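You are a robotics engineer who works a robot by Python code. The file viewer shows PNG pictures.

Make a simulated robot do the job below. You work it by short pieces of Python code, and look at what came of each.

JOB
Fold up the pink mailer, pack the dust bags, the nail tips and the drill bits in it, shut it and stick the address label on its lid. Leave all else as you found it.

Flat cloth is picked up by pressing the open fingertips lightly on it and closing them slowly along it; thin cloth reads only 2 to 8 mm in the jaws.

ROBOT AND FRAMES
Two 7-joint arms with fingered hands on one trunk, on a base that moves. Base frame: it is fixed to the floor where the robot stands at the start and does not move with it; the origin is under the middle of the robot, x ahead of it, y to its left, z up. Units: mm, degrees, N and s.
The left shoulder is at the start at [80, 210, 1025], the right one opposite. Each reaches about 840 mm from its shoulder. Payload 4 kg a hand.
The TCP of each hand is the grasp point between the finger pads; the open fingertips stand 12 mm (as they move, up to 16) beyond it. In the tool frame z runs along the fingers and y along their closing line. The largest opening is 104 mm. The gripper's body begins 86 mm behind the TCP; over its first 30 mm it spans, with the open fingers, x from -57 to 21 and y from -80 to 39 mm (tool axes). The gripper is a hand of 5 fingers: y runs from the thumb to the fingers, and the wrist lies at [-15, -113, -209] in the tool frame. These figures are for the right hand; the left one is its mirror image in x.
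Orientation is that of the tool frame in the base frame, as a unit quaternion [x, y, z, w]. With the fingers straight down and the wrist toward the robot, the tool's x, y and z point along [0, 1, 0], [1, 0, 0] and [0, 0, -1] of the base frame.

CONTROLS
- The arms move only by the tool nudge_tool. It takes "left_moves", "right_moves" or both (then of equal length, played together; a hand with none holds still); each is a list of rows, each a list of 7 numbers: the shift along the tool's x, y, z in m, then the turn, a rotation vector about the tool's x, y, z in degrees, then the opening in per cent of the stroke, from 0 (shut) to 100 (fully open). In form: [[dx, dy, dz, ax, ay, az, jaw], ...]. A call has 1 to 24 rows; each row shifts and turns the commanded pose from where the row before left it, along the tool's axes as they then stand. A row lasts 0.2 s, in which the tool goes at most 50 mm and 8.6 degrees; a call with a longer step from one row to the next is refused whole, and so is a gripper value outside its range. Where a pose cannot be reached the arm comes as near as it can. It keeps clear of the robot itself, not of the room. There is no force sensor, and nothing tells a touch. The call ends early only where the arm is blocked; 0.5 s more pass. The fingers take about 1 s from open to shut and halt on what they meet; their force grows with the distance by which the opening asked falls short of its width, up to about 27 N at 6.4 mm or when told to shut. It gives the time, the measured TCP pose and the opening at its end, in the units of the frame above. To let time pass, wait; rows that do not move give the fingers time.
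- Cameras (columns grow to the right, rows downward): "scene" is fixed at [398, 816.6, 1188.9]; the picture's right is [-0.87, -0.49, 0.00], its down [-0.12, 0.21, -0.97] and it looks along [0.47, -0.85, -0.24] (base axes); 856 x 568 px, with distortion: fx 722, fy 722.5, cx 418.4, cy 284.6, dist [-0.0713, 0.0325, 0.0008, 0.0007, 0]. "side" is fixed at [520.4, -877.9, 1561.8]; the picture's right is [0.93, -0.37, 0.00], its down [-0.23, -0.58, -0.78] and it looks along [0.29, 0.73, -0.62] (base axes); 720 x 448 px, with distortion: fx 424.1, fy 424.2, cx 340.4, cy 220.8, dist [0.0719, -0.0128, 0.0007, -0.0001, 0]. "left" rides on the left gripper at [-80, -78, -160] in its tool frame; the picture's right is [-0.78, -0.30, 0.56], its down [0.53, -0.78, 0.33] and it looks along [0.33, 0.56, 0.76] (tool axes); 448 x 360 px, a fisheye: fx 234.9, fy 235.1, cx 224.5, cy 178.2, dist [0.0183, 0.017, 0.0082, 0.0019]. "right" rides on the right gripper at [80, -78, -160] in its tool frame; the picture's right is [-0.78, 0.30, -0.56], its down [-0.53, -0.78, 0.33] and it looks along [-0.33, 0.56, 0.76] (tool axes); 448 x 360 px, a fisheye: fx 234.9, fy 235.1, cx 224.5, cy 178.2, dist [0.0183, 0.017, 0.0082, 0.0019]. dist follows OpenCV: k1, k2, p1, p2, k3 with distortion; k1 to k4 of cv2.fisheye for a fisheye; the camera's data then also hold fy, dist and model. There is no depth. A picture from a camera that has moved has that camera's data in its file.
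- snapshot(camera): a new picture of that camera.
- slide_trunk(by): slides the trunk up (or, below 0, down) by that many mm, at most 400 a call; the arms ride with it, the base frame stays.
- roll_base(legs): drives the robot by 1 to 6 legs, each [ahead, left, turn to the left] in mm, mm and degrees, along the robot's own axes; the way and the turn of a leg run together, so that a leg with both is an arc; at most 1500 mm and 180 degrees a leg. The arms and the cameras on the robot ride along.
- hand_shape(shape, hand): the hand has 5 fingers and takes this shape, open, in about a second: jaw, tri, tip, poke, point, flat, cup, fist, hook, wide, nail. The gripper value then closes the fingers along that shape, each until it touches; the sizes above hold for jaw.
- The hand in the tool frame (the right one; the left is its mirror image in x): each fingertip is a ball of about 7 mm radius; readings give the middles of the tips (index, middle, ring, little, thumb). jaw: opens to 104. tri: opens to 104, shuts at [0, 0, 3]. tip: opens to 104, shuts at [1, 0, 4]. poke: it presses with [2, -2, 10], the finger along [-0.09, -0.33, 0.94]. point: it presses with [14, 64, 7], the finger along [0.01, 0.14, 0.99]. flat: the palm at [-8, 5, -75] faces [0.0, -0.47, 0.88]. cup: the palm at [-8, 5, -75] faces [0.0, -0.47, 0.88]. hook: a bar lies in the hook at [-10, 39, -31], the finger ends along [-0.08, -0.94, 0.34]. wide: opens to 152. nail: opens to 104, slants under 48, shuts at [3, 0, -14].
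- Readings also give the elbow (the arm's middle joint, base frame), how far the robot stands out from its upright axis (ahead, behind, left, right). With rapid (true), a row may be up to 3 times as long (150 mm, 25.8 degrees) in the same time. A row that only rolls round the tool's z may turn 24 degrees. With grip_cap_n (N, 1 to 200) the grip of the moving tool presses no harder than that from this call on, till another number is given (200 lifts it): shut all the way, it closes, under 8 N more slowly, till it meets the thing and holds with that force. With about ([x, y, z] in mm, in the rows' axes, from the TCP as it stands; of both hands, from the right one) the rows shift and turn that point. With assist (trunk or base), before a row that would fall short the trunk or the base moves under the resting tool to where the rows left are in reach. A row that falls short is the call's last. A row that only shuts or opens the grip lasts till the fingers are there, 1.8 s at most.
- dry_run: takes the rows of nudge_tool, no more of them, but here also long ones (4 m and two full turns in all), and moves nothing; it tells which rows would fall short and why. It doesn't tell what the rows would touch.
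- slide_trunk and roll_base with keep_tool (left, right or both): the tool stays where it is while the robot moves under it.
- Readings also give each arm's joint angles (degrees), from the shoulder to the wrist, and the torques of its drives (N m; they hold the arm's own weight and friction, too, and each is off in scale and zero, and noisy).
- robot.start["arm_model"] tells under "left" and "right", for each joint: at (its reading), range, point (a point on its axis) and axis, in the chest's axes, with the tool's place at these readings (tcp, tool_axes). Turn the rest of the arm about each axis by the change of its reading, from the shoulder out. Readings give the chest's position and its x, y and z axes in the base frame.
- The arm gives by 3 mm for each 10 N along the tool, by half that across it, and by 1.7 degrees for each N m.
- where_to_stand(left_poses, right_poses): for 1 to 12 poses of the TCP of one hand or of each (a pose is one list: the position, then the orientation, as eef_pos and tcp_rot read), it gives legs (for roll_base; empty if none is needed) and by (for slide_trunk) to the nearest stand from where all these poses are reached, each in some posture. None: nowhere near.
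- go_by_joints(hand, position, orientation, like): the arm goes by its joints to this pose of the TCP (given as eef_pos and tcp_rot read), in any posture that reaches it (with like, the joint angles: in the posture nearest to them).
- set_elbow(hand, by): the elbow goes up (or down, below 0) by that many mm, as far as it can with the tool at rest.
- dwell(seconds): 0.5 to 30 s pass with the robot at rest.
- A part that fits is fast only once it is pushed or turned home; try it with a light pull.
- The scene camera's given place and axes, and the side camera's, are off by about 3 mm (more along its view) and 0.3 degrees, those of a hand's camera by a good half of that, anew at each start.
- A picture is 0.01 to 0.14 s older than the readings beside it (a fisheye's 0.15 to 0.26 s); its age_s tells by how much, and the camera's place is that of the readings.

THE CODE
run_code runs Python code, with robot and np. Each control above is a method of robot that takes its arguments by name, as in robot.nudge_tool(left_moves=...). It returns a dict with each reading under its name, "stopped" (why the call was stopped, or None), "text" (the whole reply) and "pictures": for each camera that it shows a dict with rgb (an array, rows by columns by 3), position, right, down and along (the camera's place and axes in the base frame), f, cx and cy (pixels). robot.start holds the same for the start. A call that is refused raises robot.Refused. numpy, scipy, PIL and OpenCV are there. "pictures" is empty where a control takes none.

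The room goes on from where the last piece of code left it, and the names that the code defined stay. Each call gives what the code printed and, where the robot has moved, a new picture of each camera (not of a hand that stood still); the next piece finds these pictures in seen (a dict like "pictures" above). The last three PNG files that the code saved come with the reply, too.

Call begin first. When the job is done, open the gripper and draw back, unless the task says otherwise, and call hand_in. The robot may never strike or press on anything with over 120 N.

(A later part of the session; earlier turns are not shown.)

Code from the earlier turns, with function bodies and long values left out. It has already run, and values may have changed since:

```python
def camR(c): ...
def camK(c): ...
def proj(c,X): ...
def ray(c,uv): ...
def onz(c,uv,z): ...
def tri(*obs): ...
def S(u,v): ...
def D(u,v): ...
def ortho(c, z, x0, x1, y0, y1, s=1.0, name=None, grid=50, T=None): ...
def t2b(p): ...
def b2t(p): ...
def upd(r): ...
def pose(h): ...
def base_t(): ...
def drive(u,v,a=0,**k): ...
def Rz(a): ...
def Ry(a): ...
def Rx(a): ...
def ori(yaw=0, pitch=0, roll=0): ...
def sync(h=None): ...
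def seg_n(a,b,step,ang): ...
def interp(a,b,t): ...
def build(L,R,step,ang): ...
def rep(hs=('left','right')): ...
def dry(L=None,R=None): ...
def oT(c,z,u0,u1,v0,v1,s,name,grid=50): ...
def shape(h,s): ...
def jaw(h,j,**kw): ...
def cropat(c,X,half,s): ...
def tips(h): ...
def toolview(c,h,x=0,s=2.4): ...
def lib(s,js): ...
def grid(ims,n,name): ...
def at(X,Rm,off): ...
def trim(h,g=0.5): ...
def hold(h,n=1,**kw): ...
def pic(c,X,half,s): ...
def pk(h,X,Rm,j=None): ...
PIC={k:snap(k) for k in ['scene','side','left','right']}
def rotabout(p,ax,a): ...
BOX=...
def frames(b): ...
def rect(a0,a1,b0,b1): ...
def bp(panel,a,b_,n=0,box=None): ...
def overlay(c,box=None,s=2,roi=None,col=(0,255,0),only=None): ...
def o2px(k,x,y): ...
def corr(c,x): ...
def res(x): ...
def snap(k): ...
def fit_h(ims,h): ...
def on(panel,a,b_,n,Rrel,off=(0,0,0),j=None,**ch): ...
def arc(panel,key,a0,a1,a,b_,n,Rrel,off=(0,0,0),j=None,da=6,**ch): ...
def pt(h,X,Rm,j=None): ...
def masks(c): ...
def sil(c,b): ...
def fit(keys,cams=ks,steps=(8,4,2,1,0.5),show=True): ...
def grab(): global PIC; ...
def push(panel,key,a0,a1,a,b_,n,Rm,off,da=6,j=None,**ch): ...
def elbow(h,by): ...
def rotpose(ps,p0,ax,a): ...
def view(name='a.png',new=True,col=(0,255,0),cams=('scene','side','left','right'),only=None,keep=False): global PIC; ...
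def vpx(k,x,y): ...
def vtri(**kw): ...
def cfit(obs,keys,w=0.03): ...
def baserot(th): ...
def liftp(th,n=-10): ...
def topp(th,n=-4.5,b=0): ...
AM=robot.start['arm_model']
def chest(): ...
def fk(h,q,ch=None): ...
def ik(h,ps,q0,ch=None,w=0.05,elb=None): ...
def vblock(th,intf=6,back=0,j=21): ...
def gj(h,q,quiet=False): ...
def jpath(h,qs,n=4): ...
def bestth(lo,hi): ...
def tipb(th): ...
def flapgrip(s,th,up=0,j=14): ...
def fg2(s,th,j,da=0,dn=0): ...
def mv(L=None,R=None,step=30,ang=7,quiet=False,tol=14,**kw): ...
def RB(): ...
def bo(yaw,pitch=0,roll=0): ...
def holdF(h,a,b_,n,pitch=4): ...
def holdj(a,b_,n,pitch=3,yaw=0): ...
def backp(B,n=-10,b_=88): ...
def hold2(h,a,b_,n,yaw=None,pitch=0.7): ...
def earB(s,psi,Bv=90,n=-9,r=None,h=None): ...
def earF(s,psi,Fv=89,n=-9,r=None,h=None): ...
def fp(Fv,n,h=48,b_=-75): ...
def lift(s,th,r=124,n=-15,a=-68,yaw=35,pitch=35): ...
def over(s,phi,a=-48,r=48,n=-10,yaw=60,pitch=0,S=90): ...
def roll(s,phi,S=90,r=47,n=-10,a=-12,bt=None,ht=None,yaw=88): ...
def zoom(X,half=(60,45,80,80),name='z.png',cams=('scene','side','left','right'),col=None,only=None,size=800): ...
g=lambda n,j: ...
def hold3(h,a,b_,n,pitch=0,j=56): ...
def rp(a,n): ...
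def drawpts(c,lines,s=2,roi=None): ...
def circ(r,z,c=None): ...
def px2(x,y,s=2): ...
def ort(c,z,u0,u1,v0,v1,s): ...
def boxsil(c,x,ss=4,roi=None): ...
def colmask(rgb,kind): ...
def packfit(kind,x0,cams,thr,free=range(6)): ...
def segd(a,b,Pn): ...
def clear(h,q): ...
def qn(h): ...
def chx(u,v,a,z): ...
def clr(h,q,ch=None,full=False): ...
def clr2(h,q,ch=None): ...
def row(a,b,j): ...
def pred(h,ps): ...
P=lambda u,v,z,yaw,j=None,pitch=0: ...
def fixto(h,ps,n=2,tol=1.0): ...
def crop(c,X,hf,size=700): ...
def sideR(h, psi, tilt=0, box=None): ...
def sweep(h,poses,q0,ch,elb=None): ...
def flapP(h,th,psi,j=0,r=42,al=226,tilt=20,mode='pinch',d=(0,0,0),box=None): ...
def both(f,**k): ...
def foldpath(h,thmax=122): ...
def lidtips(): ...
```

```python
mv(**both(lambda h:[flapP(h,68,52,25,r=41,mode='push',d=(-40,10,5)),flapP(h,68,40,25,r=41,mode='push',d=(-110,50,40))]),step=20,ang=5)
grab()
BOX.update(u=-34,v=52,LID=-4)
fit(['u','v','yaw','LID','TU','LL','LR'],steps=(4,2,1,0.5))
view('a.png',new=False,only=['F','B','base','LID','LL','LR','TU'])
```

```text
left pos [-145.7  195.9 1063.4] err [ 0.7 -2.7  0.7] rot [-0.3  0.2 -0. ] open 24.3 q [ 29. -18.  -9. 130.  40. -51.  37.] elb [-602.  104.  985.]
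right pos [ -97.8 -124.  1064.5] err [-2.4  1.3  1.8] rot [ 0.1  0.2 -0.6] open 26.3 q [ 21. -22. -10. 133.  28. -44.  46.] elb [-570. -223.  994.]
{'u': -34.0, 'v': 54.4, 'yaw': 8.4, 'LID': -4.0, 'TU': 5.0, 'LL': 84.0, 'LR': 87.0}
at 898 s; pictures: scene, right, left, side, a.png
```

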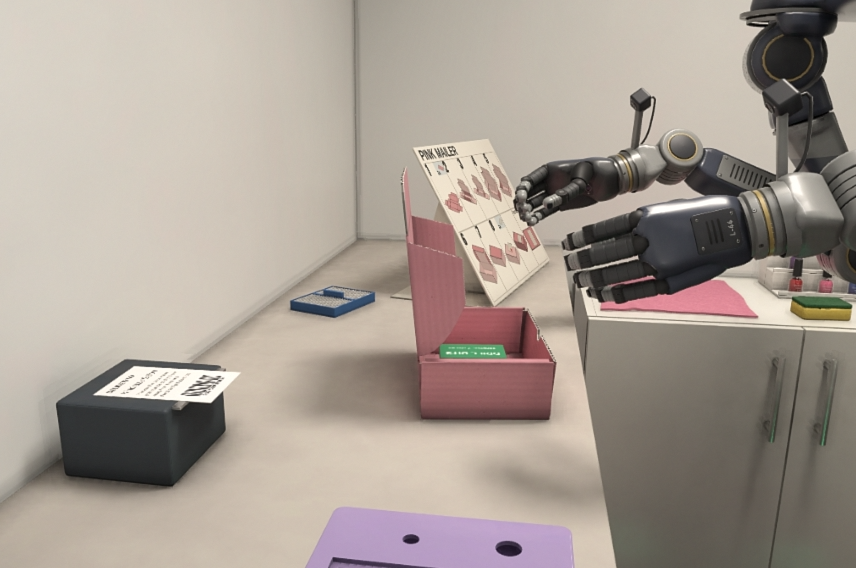

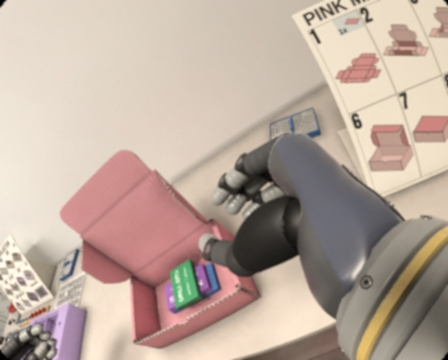

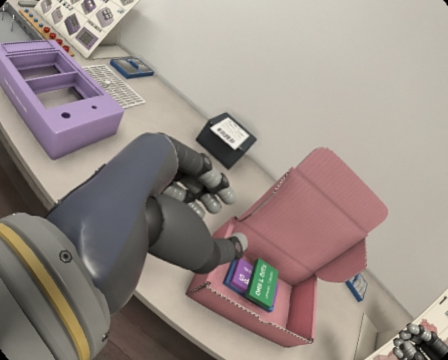

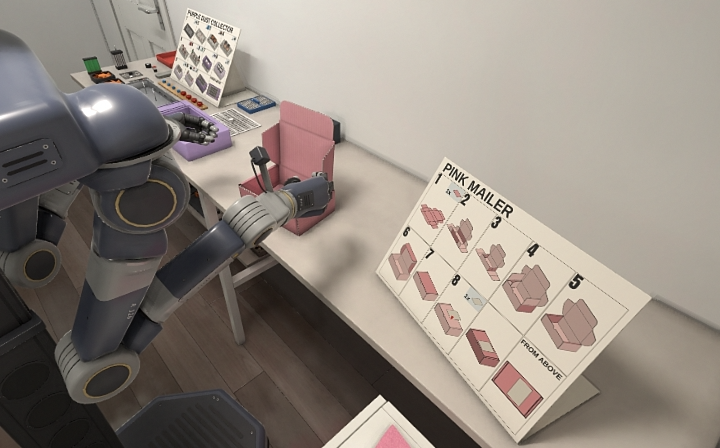

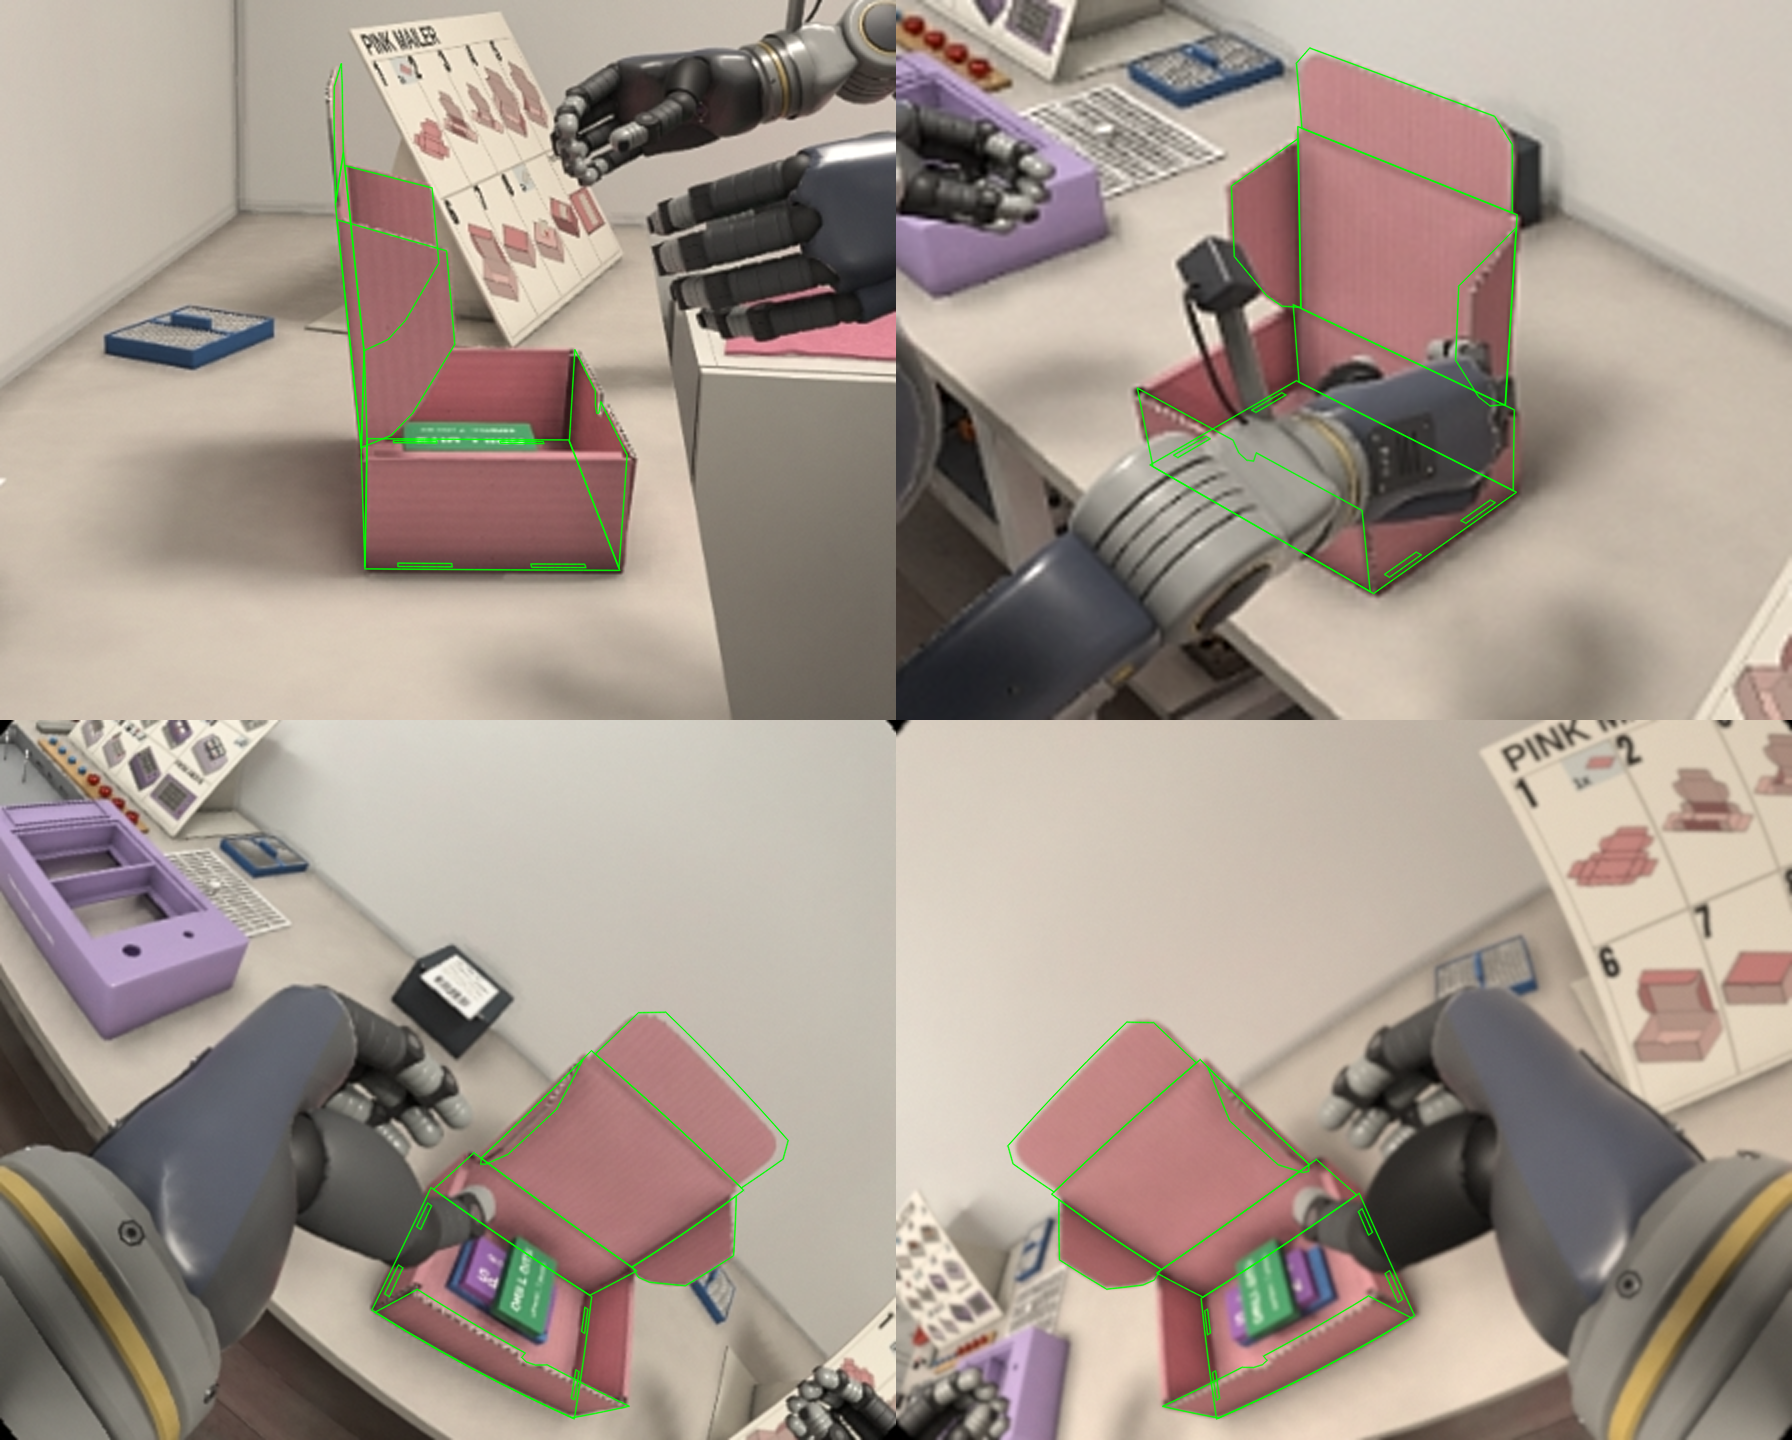

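```python
BOX['TU']=2
def stopA(gap=0,lean=45,n=48,b=10,dz=0):
    Rm=bo(-90,0,-lean)
    # which way does the hand lean? make sure the wrist is behind the box
    if (RB().T@Rm[:,2])[0]>0: Rm=bo(-90,0,lean)
    i=RB().T@Rm@np.array([-6,59,3.]); t=RB().T@Rm@np.array([0,-60,2.]); d=i-t
    Rm=Rz(np.degrees(np.arctan2(-d[0],-d[1])))@Rm
    X=bp('base',70.3+2.7+1+7+gap,b,n+dz)
    return (at(X,Rm,[-3,-0.5,2.5]),Rm,100)
def stopB(gap=0,dz=0):
    Rm=sideR('left',-60,35); return (at(bp('base',70.3+3.7+7+gap,15,50+dz),Rm,[0,-8,3]),Rm,0)
def tuckP(lam,tu,pitch,j=0,r=47,b=0,d=0):
    bx=dict(BOX,LID=lam,TU=tu); Rm=bo(0,pitch)
    return (at(bp('TU',272.5+r,b,-1.35,bx),Rm,[0,-0.5,3.4+d]),Rm,j)
def thumbP(lam,tu,r,pitch=8,j=70,b=0,gap=0,yaw=0):
    bx=dict(BOX,LID=lam,TU=tu); Rm=bo(yaw,pitch)
    return (at(bp('TU',272.5+r,b,-2.7-7-gap,bx),Rm,[0,-8-0.52*j,2.5]),Rm,j)
s=stopA(); print([(RB().T@(s[0]+s[1]@np.array(t)-bp('base',0,0,0))).round(1) for t in([-6,59,3],[0,-60,2],[-80,-78,-160],[15,-113,-209])])
RP=[tuckP(-4,3,15),tuckP(0,50,55),tuckP(-3,103,65),thumbP(0,65,40),thumbP(65,105,30),thumbP(80,97,25)]
def margin(h,q):
    lo,hi=np.array(AM[h]['range']).T; return min(np.min(q-lo),np.min(hi-q),abs(q[5])+5)
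res=[]
for bu,bv,hd in((-560,-46,10),(-480,60,0),(-430,60,0),(-480,120,-15),(-450,150,-25),(-520,150,-25),(-500,220,-35)):
  for cz in(1265,1350):
    ch=chx(bu,bv,hd,cz); o=[]
    for nm,ps in(('A',stopA()),('B',stopB())):
        q,e=ik('left',ps,np.array([50,60,-70,70,90,-60,-60.]),ch=ch,w=0.01); o.append((nm,round(e),round(margin('left',q)),q.round().tolist()))
    q=np.array([60,50,-60,110,30,-60,30.]); ms=[]
    for ps in RP:
        q,e=ik('right',ps,q,ch=ch,w=0.01); ms.append((round(e),round(margin('right',q))))
    print(bu,bv,hd,cz,o,ms)
```

```text
[array([ 81. , -49.6,  49.8]), array([81. , 69.6, 46.2]), array([138.2,  89.9, 217.4]), array([238.5, 129.1, 184.8])]
-560 -46 10 1265 [('A', 80, 0, [-5.0, 74.0, -60.0, 2.0, 103.0, -87.0, -68.0]), ('B', 52, 0, [0.0, 69.0, -51.0, 2.0, 109.0, -82.0, -49.0])] [(0, 28), (0, 29), (0, 26), (0, 27), (0, 25), (0, 28)]
-560 -46 10 1350 [('A', 96, 0, [-5.0, 67.0, -61.0, 2.0, 103.0, -78.0, -73.0]), ('B', 72, 0, [-0.0, 62.0, -51.0, 2.0, 108.0, -72.0, -55.0])] [(0, 36), (0, 33), (0, 29), (0, 36), (0, 37), (0, 40)]
-480 60 0 1265 [('A', 13, 0, [-4.0, 69.0, -57.0, 2.0, 105.0, -95.0, -63.0]), ('B', 0, 26, [14.0, 57.0, -60.0, 28.0, 114.0, -81.0, -36.0])] [(0, 21), (0, 26), (0, 21), (0, 23), (0, 24), (0, 28)]
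-480 60 0 1350 [('A', 34, 0, [-4.0, 62.0, -57.0, 2.0, 104.0, -85.0, -69.0]), ('B', 8, 0, [1.0, 57.0, -50.0, 2.0, 111.0, -81.0, -55.0])] [(0, 31), (0, 26), (0, 18), (0, 34), (0, 36), (0, 32)]
-430 60 0 1265 [('A', 0, 22, [7.0, 62.0, -65.0, 26.0, 108.0, -93.0, -52.0]), ('B', 0, 40, [27.0, 50.0, -69.0, 50.0, 112.0, -75.0, -28.0])] [(0, 13), (0, 11), (0, 6), (0, 15), (0, 17), (0, 20)]
-430 60 0 1350 [('A', 8, 0, [-5.0, 60.0, -57.0, 2.0, 104.0, -90.0, -69.0]), ('B', 0, 27, [16.0, 47.0, -62.0, 29.0, 112.0, -76.0, -45.0])] [(0, 24), (0, 18), (0, 11), (0, 26), (0, 29), (0, 25)]
-480 120 -15 1265 [('A', 0, 23, [18.0, 62.0, -63.0, 25.0, 108.0, -91.0, -50.0]), ('B', 0, 43, [38.0, 50.0, -67.0, 50.0, 110.0, -72.0, -26.0])] [(0, 32), (0, 32), (0, 30), (0, 33), (0, 35), (0, 36)]
-480 120 -15 1350 [('A', 9, 0, [7.0, 60.0, -56.0, 2.0, 105.0, -88.0, -67.0]), ('B', 0, 27, [27.0, 47.0, -61.0, 29.0, 112.0, -73.0, -43.0])] [(0, 41), (0, 31), (0, 22), (0, 45), (0, 40), (0, 36)]
-450 150 -25 1265 [('A', 0, 30, [41.0, 54.0, -71.0, 51.0, 107.0, -85.0, -39.0]), ('B', 0, 46, [60.0, 43.0, -75.0, 68.0, 105.0, -69.0, -19.0])] [(0, 35), (0, 32), (0, 31), (0, 35), (0, 35), (0, 36)]
-450 150 -25 1350 [('A', 0, 31, [32.0, 50.0, -67.0, 33.0, 105.0, -83.0, -53.0]), ('B', 0, 47, [53.0, 37.0, -71.0, 52.0, 105.0, -68.0, -34.0])] [(0, 43), (0, 30), (0, 21), (0, 48), (0, 39), (0, 35)]
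-520 150 -25 1265 [('A', 0, 15, [24.0, 64.0, -60.0, 17.0, 107.0, -93.0, -54.0]), ('B', 0, 42, [45.0, 51.0, -65.0, 46.0, 110.0, -73.0, -27.0])] [(0, 44), (0, 41), (0, 30), (0, 35), (0, 38), (0, 43)]
-520 150 -25 1350 [('A', 14, 0, [17.0, 60.0, -56.0, 2.0, 105.0, -87.0, -67.0]), ('B', 0, 22, [34.0, 48.0, -58.0, 24.0, 112.0, -74.0, -45.0])] [(0, 53), (0, 24), (0, 43), (0, 48), (0, 54), (0, 58)]
-500 220 -35 1265 [('A', 0, 30, [39.0, 57.0, -65.0, 38.0, 108.0, -85.0, -42.0]), ('B', 0, 49, [58.0, 45.0, -69.0, 60.0, 106.0, -66.0, -20.0])] [(0, 50), (0, 30), (0, 6), (0, 36), (0, 40), (0, 44)]
-500 220 -35 1350 [('A', 0, 10, [26.0, 56.0, -58.0, 12.0, 107.0, -84.0, -60.0]), ('B', 0, 40, [50.0, 41.0, -64.0, 42.0, 108.0, -66.0, -36.0])] [(0, 58), (0, 13), (0, 22), (0, 46), (0, 55), (0, 60)]
at 898 s; pictures: none, as the robot has not moved
```

```python
print('leg foot',b2t(onz(PIC['side'],(238,342),0)).round())
Lp=[P(-170,290,1150,-20,60,25),P(-170,330,1200,-40,60,0)]
Rp=[P(-120,-130,1150,35,40,35),P(-110,-90,1210,40,40,20)]
dry(L=Lp,R=Rp)
for h,pp in(('left',Lp),('right',Rp)):
    q=qn(h); a=pose(h)
    for b_ in pp:
        for t in(.25,.5,.75,1):
            q,e=ik(h,interp(a,b_[:2],t),q,w=0.05); print(h,q.round(),round(e),fk(h,q)[2][3].round())
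        a=b_[:2]
```

```text
leg foot [-137.  384.    0.]
every row is in reach
left fingertips at the last pose, as now bent (base frame): [[529.0, 254.0, 1194.0], [535.0, 269.0, 1195.0], [541.0, 285.0, 1199.0], [548.0, 298.0, 1211.0], [493.0, 273.0, 1196.0]]
right fingertips at the last pose, as now bent (base frame): [[717.0, -86.0, 1215.0], [732.0, -94.0, 1215.0], [746.0, -104.0, 1219.0], [757.0, -113.0, 1231.0], [703.0, -122.0, 1202.0]]
left [ 33.  -4.  -4. 130.  49. -69.  19.] 0 [-548.  142.  967.]
left [ 37.  10.  -2. 128.  54. -84.   4.] 0 [-495.  194.  966.]
left [ 41.  24.  -3. 124.  58. -96.  -9.] 0 [-453.  251.  982.]
left [  45.   36.   -6.  120.   62. -105.  -22.] 0 [-424.  301. 1010.]
left [  45.   45.   -7.  114.   65. -112.  -22.] 0 [-402.  333. 1039.]
left [  47.   54.  -13.  106.   69. -115.  -21.] 0 [-394.  366. 1071.]
left [  52.   63.  -21.   99.   76. -115.  -22.] 0 [-399.  400. 1110.]
left [  54.   71.  -29.   91.   83. -115.  -24.] 0 [-403.  425. 1153.]
right [ 18. -16.  -5. 136.  33. -53.  28.] 0 [-543. -231.  981.]
right [ 18.  -7.  -2. 139.  37. -64.  11.] 0 [-501. -236.  969.]
right [ 20.   4.  -2. 141.  39. -78.  -3.] 0 [-444. -244.  964.]
right [ 21.  16.  -4. 142.  40. -91. -14.] 0 [-380. -258.  971.]
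right [  19.   27.   -6.  139.   38. -100.   -7.] 0 [-325. -265.  989.]
right [  17.   37.   -8.  136.   38. -107.   -1.] 0 [-279. -266. 1014.]
right [  14.   46.   -9.  132.   39. -113.    4.] 0 [-242. -262. 1042.]
right [  18.   55.  -15.  127.   44. -115.   11.] 0 [-213. -280. 1075.]
at 898 s; pictures: scene, side
```

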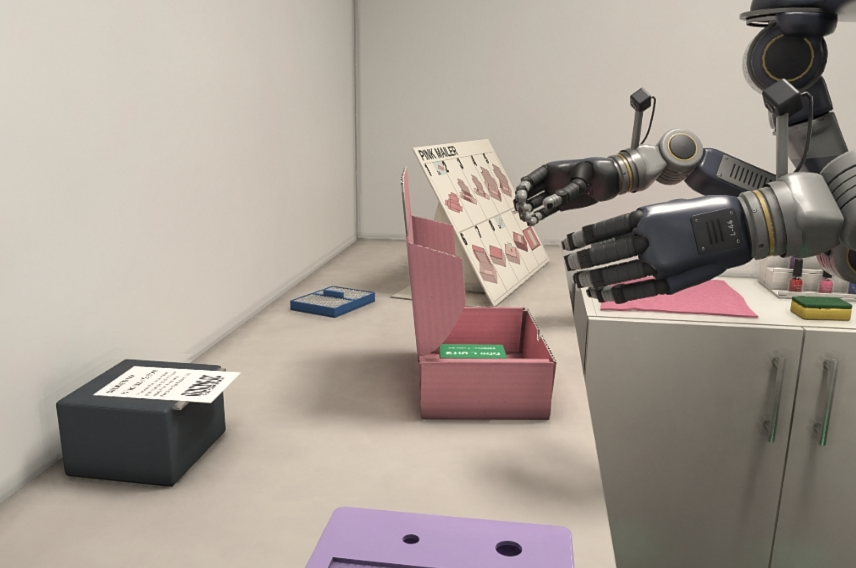

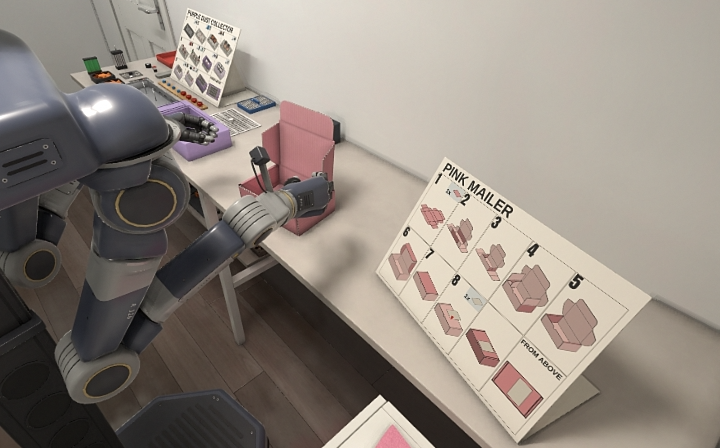

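```python
upd(robot.slide_trunk(by=135)); sync()
mv(L=P(-160,300,1190,-15,60,30),R=P(-100,-120,1200,35,40,35))
elbow('left',170); elbow('right',150); sync()
mv(L=P(-160,330,1185,-45,80,0),R=P(-100,-90,1200,42,40,22))
print(clr2('right',qn('right')))
```

```text
left pos [-159.9  301.3 1189.6] err [ 0.1  1.3 -0.4] rot [ 0.2 -0.3 -0.3] open 61.5 q [ 37.  12.   4. 119.  57. -89. -44.] elb [-486.  197. 1101.]
right pos [-100.5 -119.8 1201.9] err [-0.5  0.2  1.9] rot [-0.4 -0.1  0.3] open 40.8 q [  8.  -4.   6. 134.  40. -68. -32.] elb [-487. -241. 1101.]
left pos [-159.2  302.3 1189.6] err [ 0.8  2.3 -0.4] rot [ 0.1 -0.2 -0.1] open 61.5 q [106.  63. -97. 119.  83. -32. -22.] elb [-650.  405. 1268.]
right pos [-100.2 -120.3 1201.6] err [-0.2 -0.3  1.6] rot [-0.2  0.1  0.2] open 40.9 q [-86. -54.  72. 134.  26. -35.  26.] elb [-436. -487. 1228.]
left pos [-161.2  329.2 1185.4] err [-1.2 -0.8  0.4] rot [-0.1  0.1 -0.2] open 84.5 q [ 79.  83. -85.  95. 108. -67. -43.] elb [-529.  470. 1367.]
right pos [-100.5  -92.6 1198.9] err [-0.5 -2.6 -1.1] rot [-0.   0.2 -0. ] open 40.9 q [-106.  -55.   92.  129.   44.  -56.   20.] elb [-354. -472. 1231.]
(288, 'thumb', 346, 'elbow', [-353.0, -473.0, 1228.0])
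at 912 s; pictures: scene, right, left, side
```

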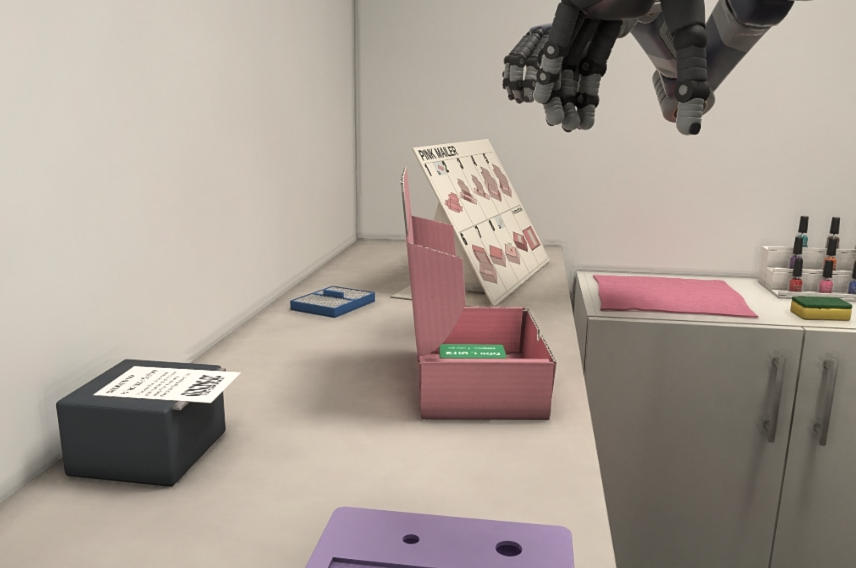

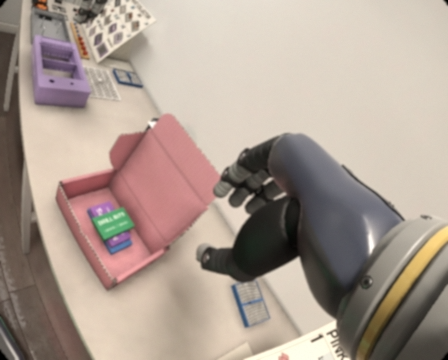

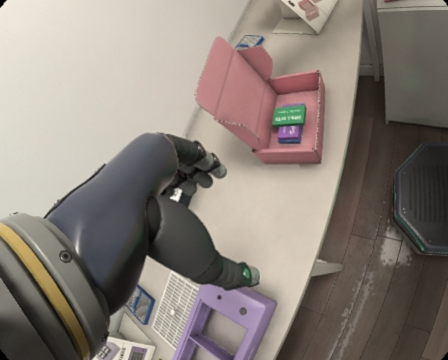

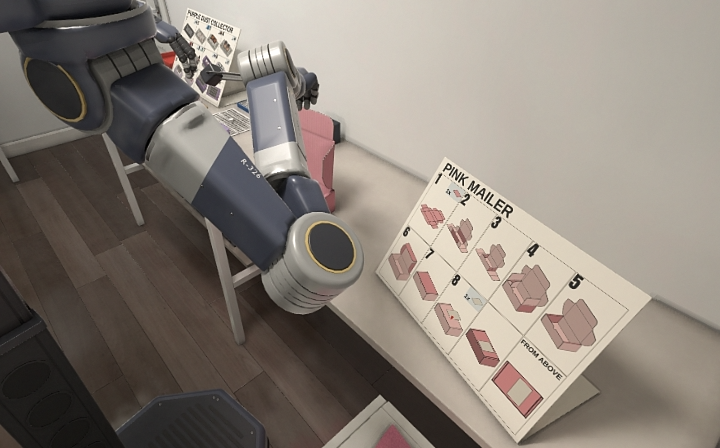

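```python
elbow('right',-160); sync('right')
q=qn('right')
for ps in [P(-60,-100,1210,42,40,22),P(-20,-90,1220,42,40,22)]:
    q,e=ik('right',ps,q,w=0.05); print(q.round(),e)
```

```text
right pos [ -99.9  -92.4 1198.6] err [ 0.1 -2.4 -1.4] rot [-0.   0.2 -0. ] open 40.9 q [-106.  -55.   92.  129.   44.  -56.   20.] elb [-354. -472. 1231.]
[-107.  -66.   91.  122.   52.  -44.   20.] 9.820641614666998
[-107.  -66.   90.  116.   57.  -35.   14.] 31.72691381318817
at 912 s; pictures: scene, side
```

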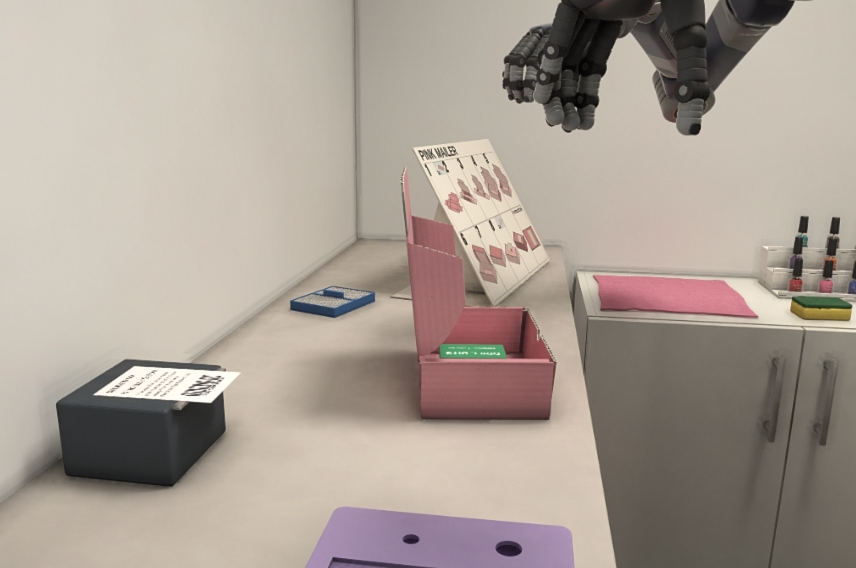

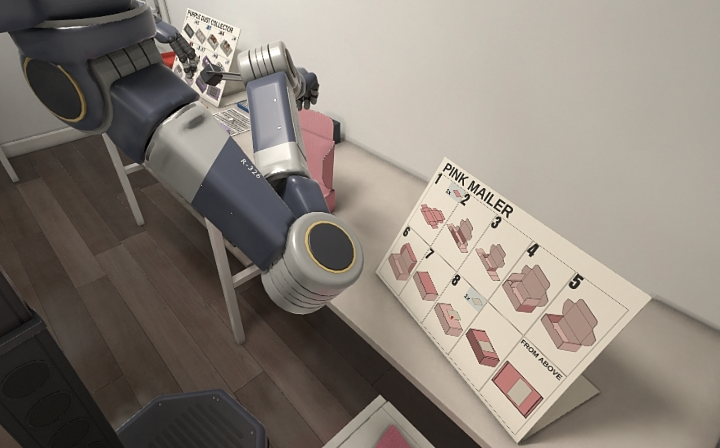

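```python
mv(R=P(-105,-120,1200,35,40,36))
elbow('right',-170); sync('right')
q=qn('right')
for ps in [P(-70,-110,1210,38,40,30),P(-40,-100,1215,42,40,22),P(-10,-90,1220,42,40,22)]:
    q,e=ik('right',ps,q,w=0.05); print(q.round(),e)
```

```text
right pos [-104.9 -117.1 1200.6] err [0.1 2.9 0.6] rot [ 0.3 -0.7 -0.1] open 40.9 q [-78. -43.  70. 134.  31. -37.  12.] elb [-468. -451. 1181.]
right pos [-105.7 -116.6 1201.1] err [-0.7  3.4  1.1] rot [ 0.1 -0.5 -0.1] open 40.9 q [-42. -12.  51. 134.  42. -58. -25.] elb [-506. -292. 1107.]
[-31.  14.  46. 127.  33. -84. -34.] 0.10538239759766733
[-24.  30.  39. 117.  23. -97. -37.] 0.048302859825555204
[-23.  35.  37. 110.  20. -95. -38.] 0.009697918854543552
at 915 s; pictures: scene, right, side
```

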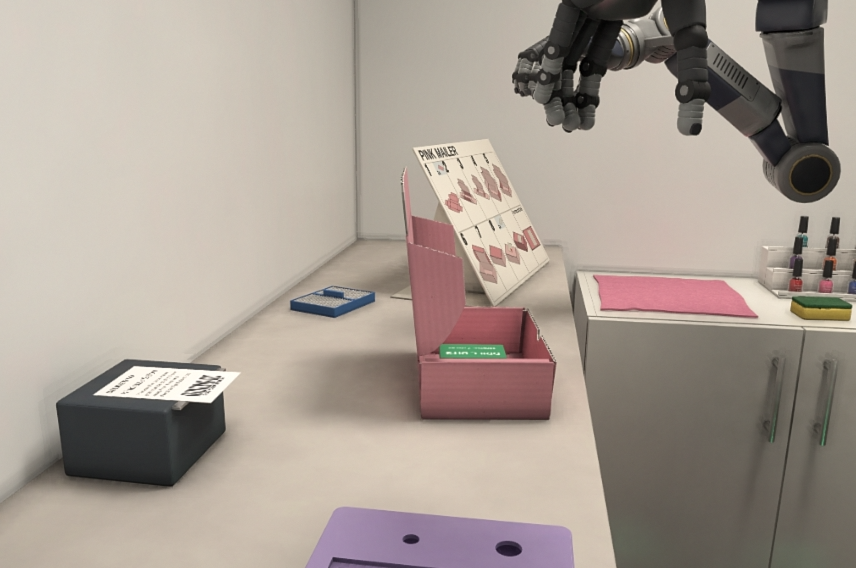

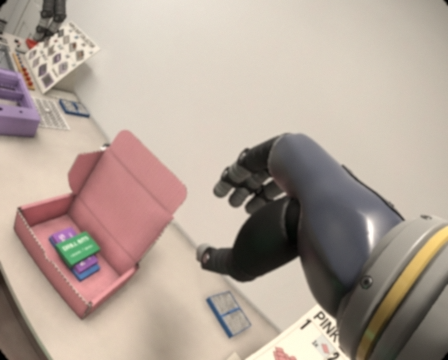

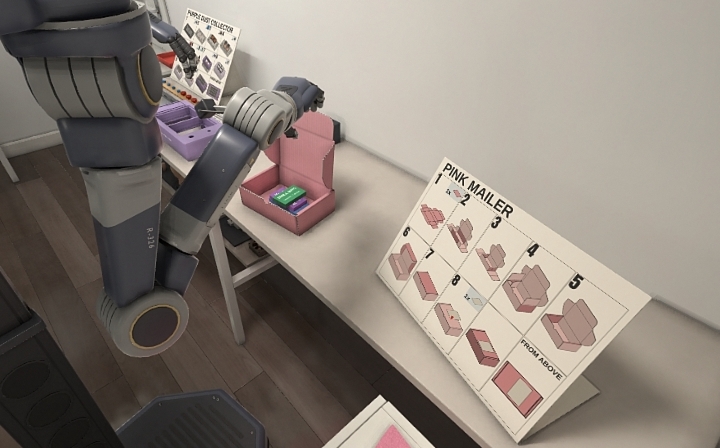

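```python
mv(R=P(-80,-150,1215,30,40,28),step=15)
mv(R=P(-30,-170,1220,35,40,22),step=15)
print(clr2('right',qn('right')))
```

```text
right pos [ -79.4 -152.3 1214.6] err [ 0.6 -2.3 -0.4] rot [0.1 0.2 0.1] open 40.9 q [-36.  16.  57. 132.  28. -89. -32.] elb [-405. -180. 1103.]
right pos [ -28.9 -172.  1219.2] err [ 1.1 -2.  -0.8] rot [-0.2  0.   0. ] open 40.9 q [ -20.   35.   48.  118.   21. -104.  -44.] elb [-314. -152. 1145.]
(207, 'thumb', 349, 'hand', [-311.0, -149.0, 1146.0])
at 917 s; pictures: scene, right, side
```

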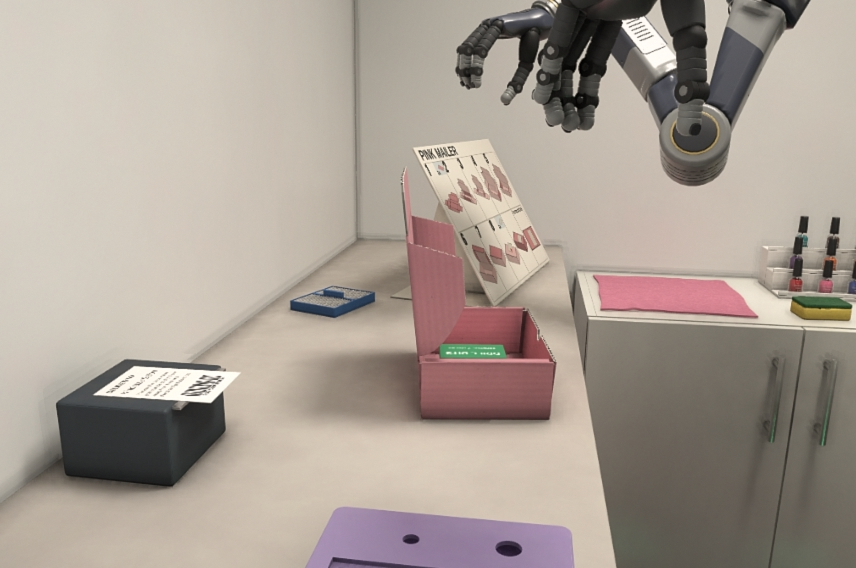

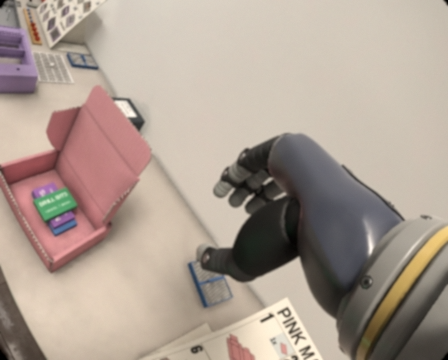

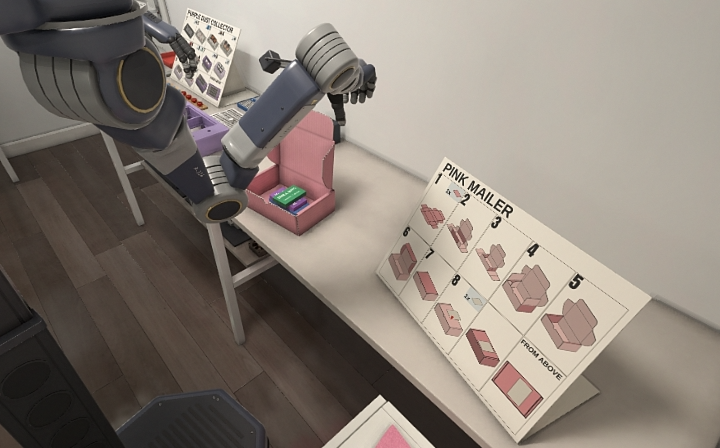

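```python
mv(R=P(-30,-30,1225,20,40,22),step=20)
def swivel(h):
    _,_,J=fk(h,qn(h)); ax=J[5]-J[1]; ax/=np.linalg.norm(ax); e=J[3]-J[1]; e-=ax*(e@ax); dn=np.array([0,0,-1.]); dn-=ax*(dn@ax); dn/=np.linalg.norm(dn)
    return np.degrees(np.arctan2(np.cross(dn,e)@ax,dn@e))*(-1 if h=='right' else 1)
print(swivel('right'),swivel('left'))
elbow('right',25); sync('right'); print(swivel('right'))
```

```text
right pos [ -28.4  -32.  1222.9] err [ 1.6 -2.  -2.1] rot [0.2 0.2 0.1] open 40.9 q [-49.  32.  37. 117. -15. -82. -11.] elb [-379. -112. 1134.]
-18.542009733945147 81.56009495982947
right pos [ -28.8  -32.3 1224.4] err [ 1.2 -2.3 -0.6] rot [0.2 0.3 0.2] open 40.9 q [-62.  40.  54. 117. -20. -79. -21.] elb [-406.  -63. 1160.]
-31.322974159348163
at 921 s; pictures: scene, right, side
```

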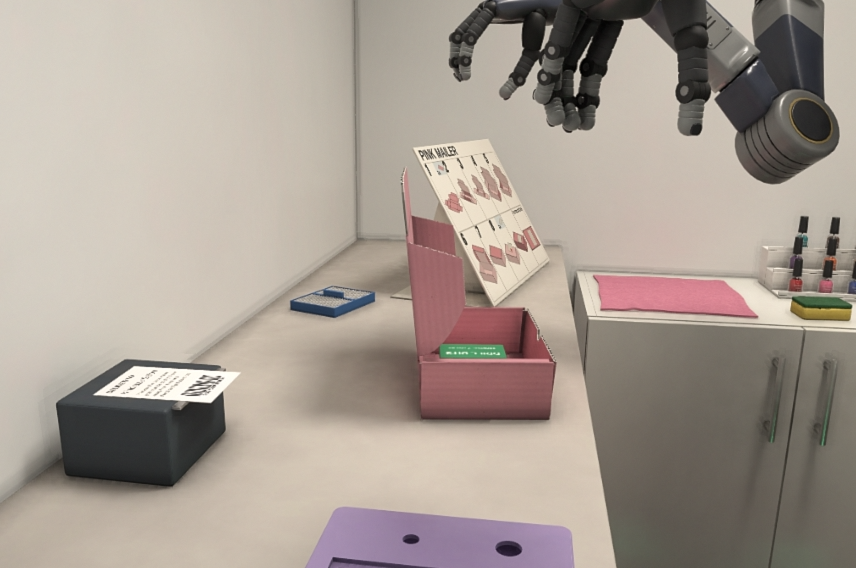

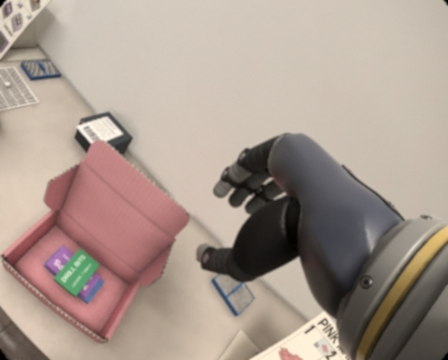

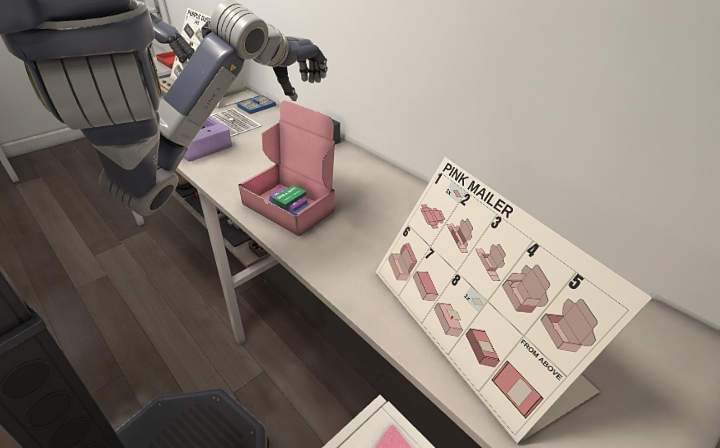

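```python
elbow('right',-60); sync('right'); print(swivel('right'))
mv(R=P(-40,-30,1230,60,40,22),step=20); print(swivel('right'))
```

```text
right pos [ -28.4  -32.  1223.6] err [ 0.4  0.3 -0.8] rot [-0.3  0.  -0.2] open 40.9 q [-34.  28.  19. 117. -11. -84.  -3.] elb [-361. -151. 1125.]
-8.836097257536116
right pos [ -39.6  -30.5 1230.1] err [ 0.4 -0.5  0.1] rot [ 0.  -0.2  0.4] open 40.9 q [ -17.   36.   25.  107.   34. -101.  -40.] elb [-303. -161. 1145.]
-14.250012140793826
at 924 s; pictures: scene, right, side
```

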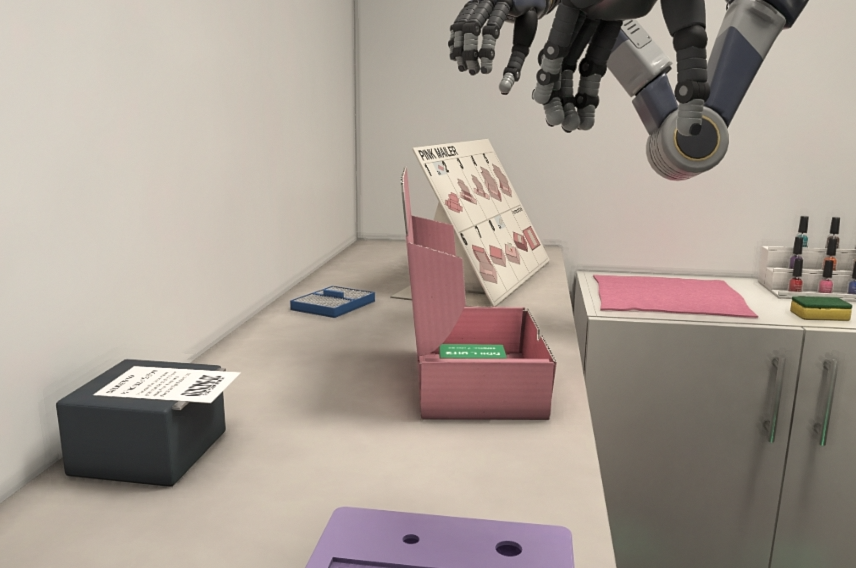

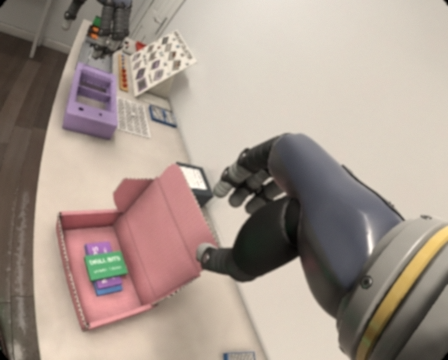

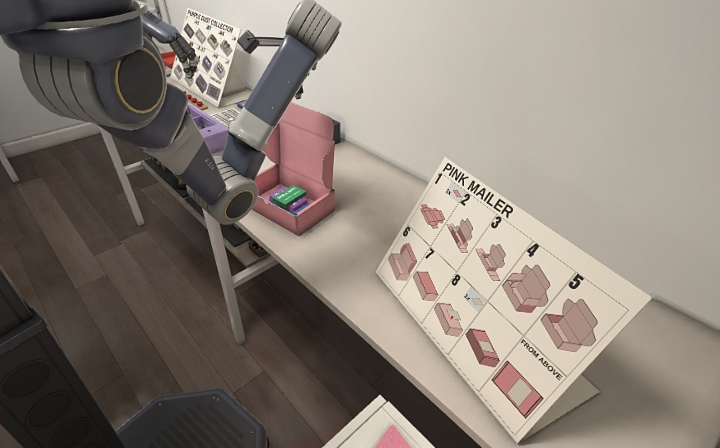

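```python
q,e=ik('right',P(-70,-70,1250,45,40,15),np.array([60,65,-85,110,80,-45,0.]),w=0.05); print(q.round(),e)
jpath('right',[qn('right'),q],5)
try:
    gj('right',q); print(swivel('right'))
except Exception as ex: print(ex)
```

```text
[ 57.  77. -76. 118.  64. -60.  26.] 0.07900099237126512
[ -3.  45.   4. 109.  40. -93. -26.] tcp [ -21.  -22. 1331.] wrist [-135. -195. 1448.] elb [-252. -199. 1171.]
[ 12.  53. -16. 111.  46. -85. -13.] tcp [ -27.  -12. 1390.] wrist [-157. -187. 1488.] elb [-216. -258. 1202.]
[ 27.  61. -36. 114.  52. -76.   0.] tcp [ -42.   -6. 1391.] wrist [-173. -176. 1495.] elb [-204. -330. 1239.]
[ 42.  69. -56. 116.  58. -68.  13.] tcp [ -54.  -20. 1338.] wrist [-177. -174. 1471.] elb [-218. -404. 1282.]
[ 57.  77. -76. 118.  64. -60.  26.] tcp [ -70.  -70. 1250.] wrist [-175. -196. 1423.] elb [-259. -470. 1329.]
right pos [ -69.4  -70.  1249.6] err [ 0.6  0.  -0.4] rot [-0.   0.  -0.1] open 40.9 q [ 56.  74. -74. 119.  62. -63.  25.] elb [-260. -466. 1317.]
68.7496813558013
at 928 s; pictures: scene, right, side
```

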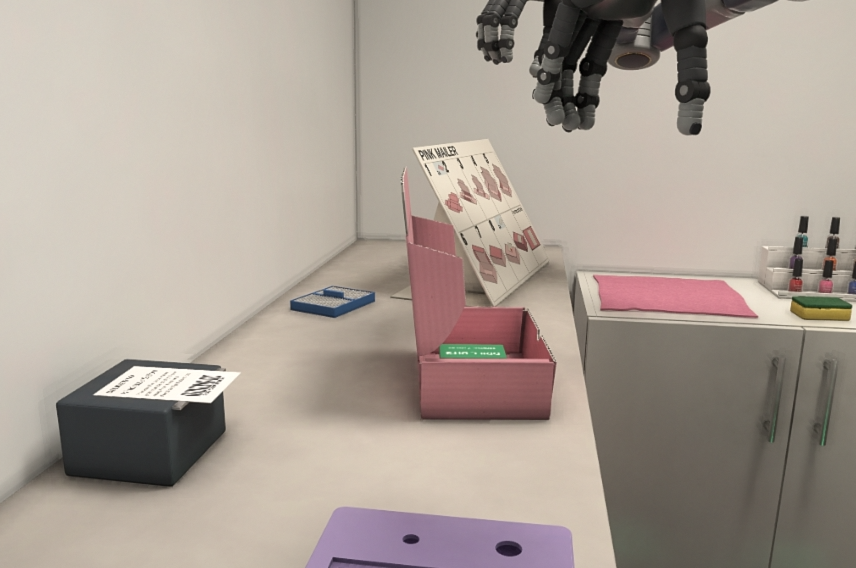

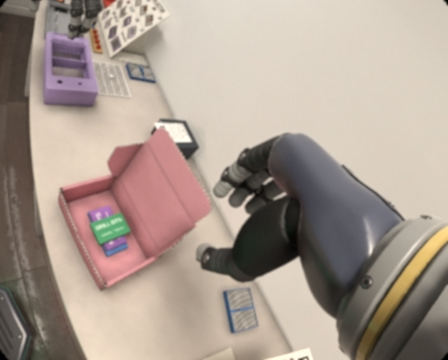

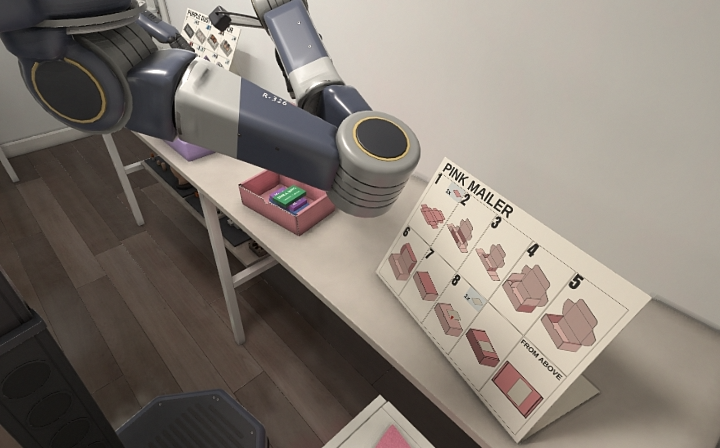

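```python
drive(-450,150,-25); sync(); rep()
print(chest()[0])
grab(); fit(['u','v','yaw','LID','TU','LL','LR'],steps=(2,1,0.5))
view('a.png',new=False,only=['F','B','base','LID','LL','LR','TU'])
```

```text
base [-447.9  147.9  -24.8]
left pos [  93.6  234.1 1184.4] err [0. 0. 0.] rot [0. 0. 0.] open 84.6 q [ 79.  83. -85.  95. 108. -67. -43.] elb [-130.  555. 1362.]
right pos [ -57.2 -143.9 1248.8] err [0. 0. 0.] rot [0. 0. 0.] open 40.9 q [ 56.  74. -74. 119.  62. -63.  25.] elb [-441. -362. 1317.]
[-445.4  148.4 1400.9]
{'u': -34.3, 'v': 54.7, 'yaw': 8.4, 'LID': -4.0, 'TU': 2.5, 'LL': 81.5, 'LR': 78.5}
at 932 s; pictures: scene, right, left, side, a.png
```

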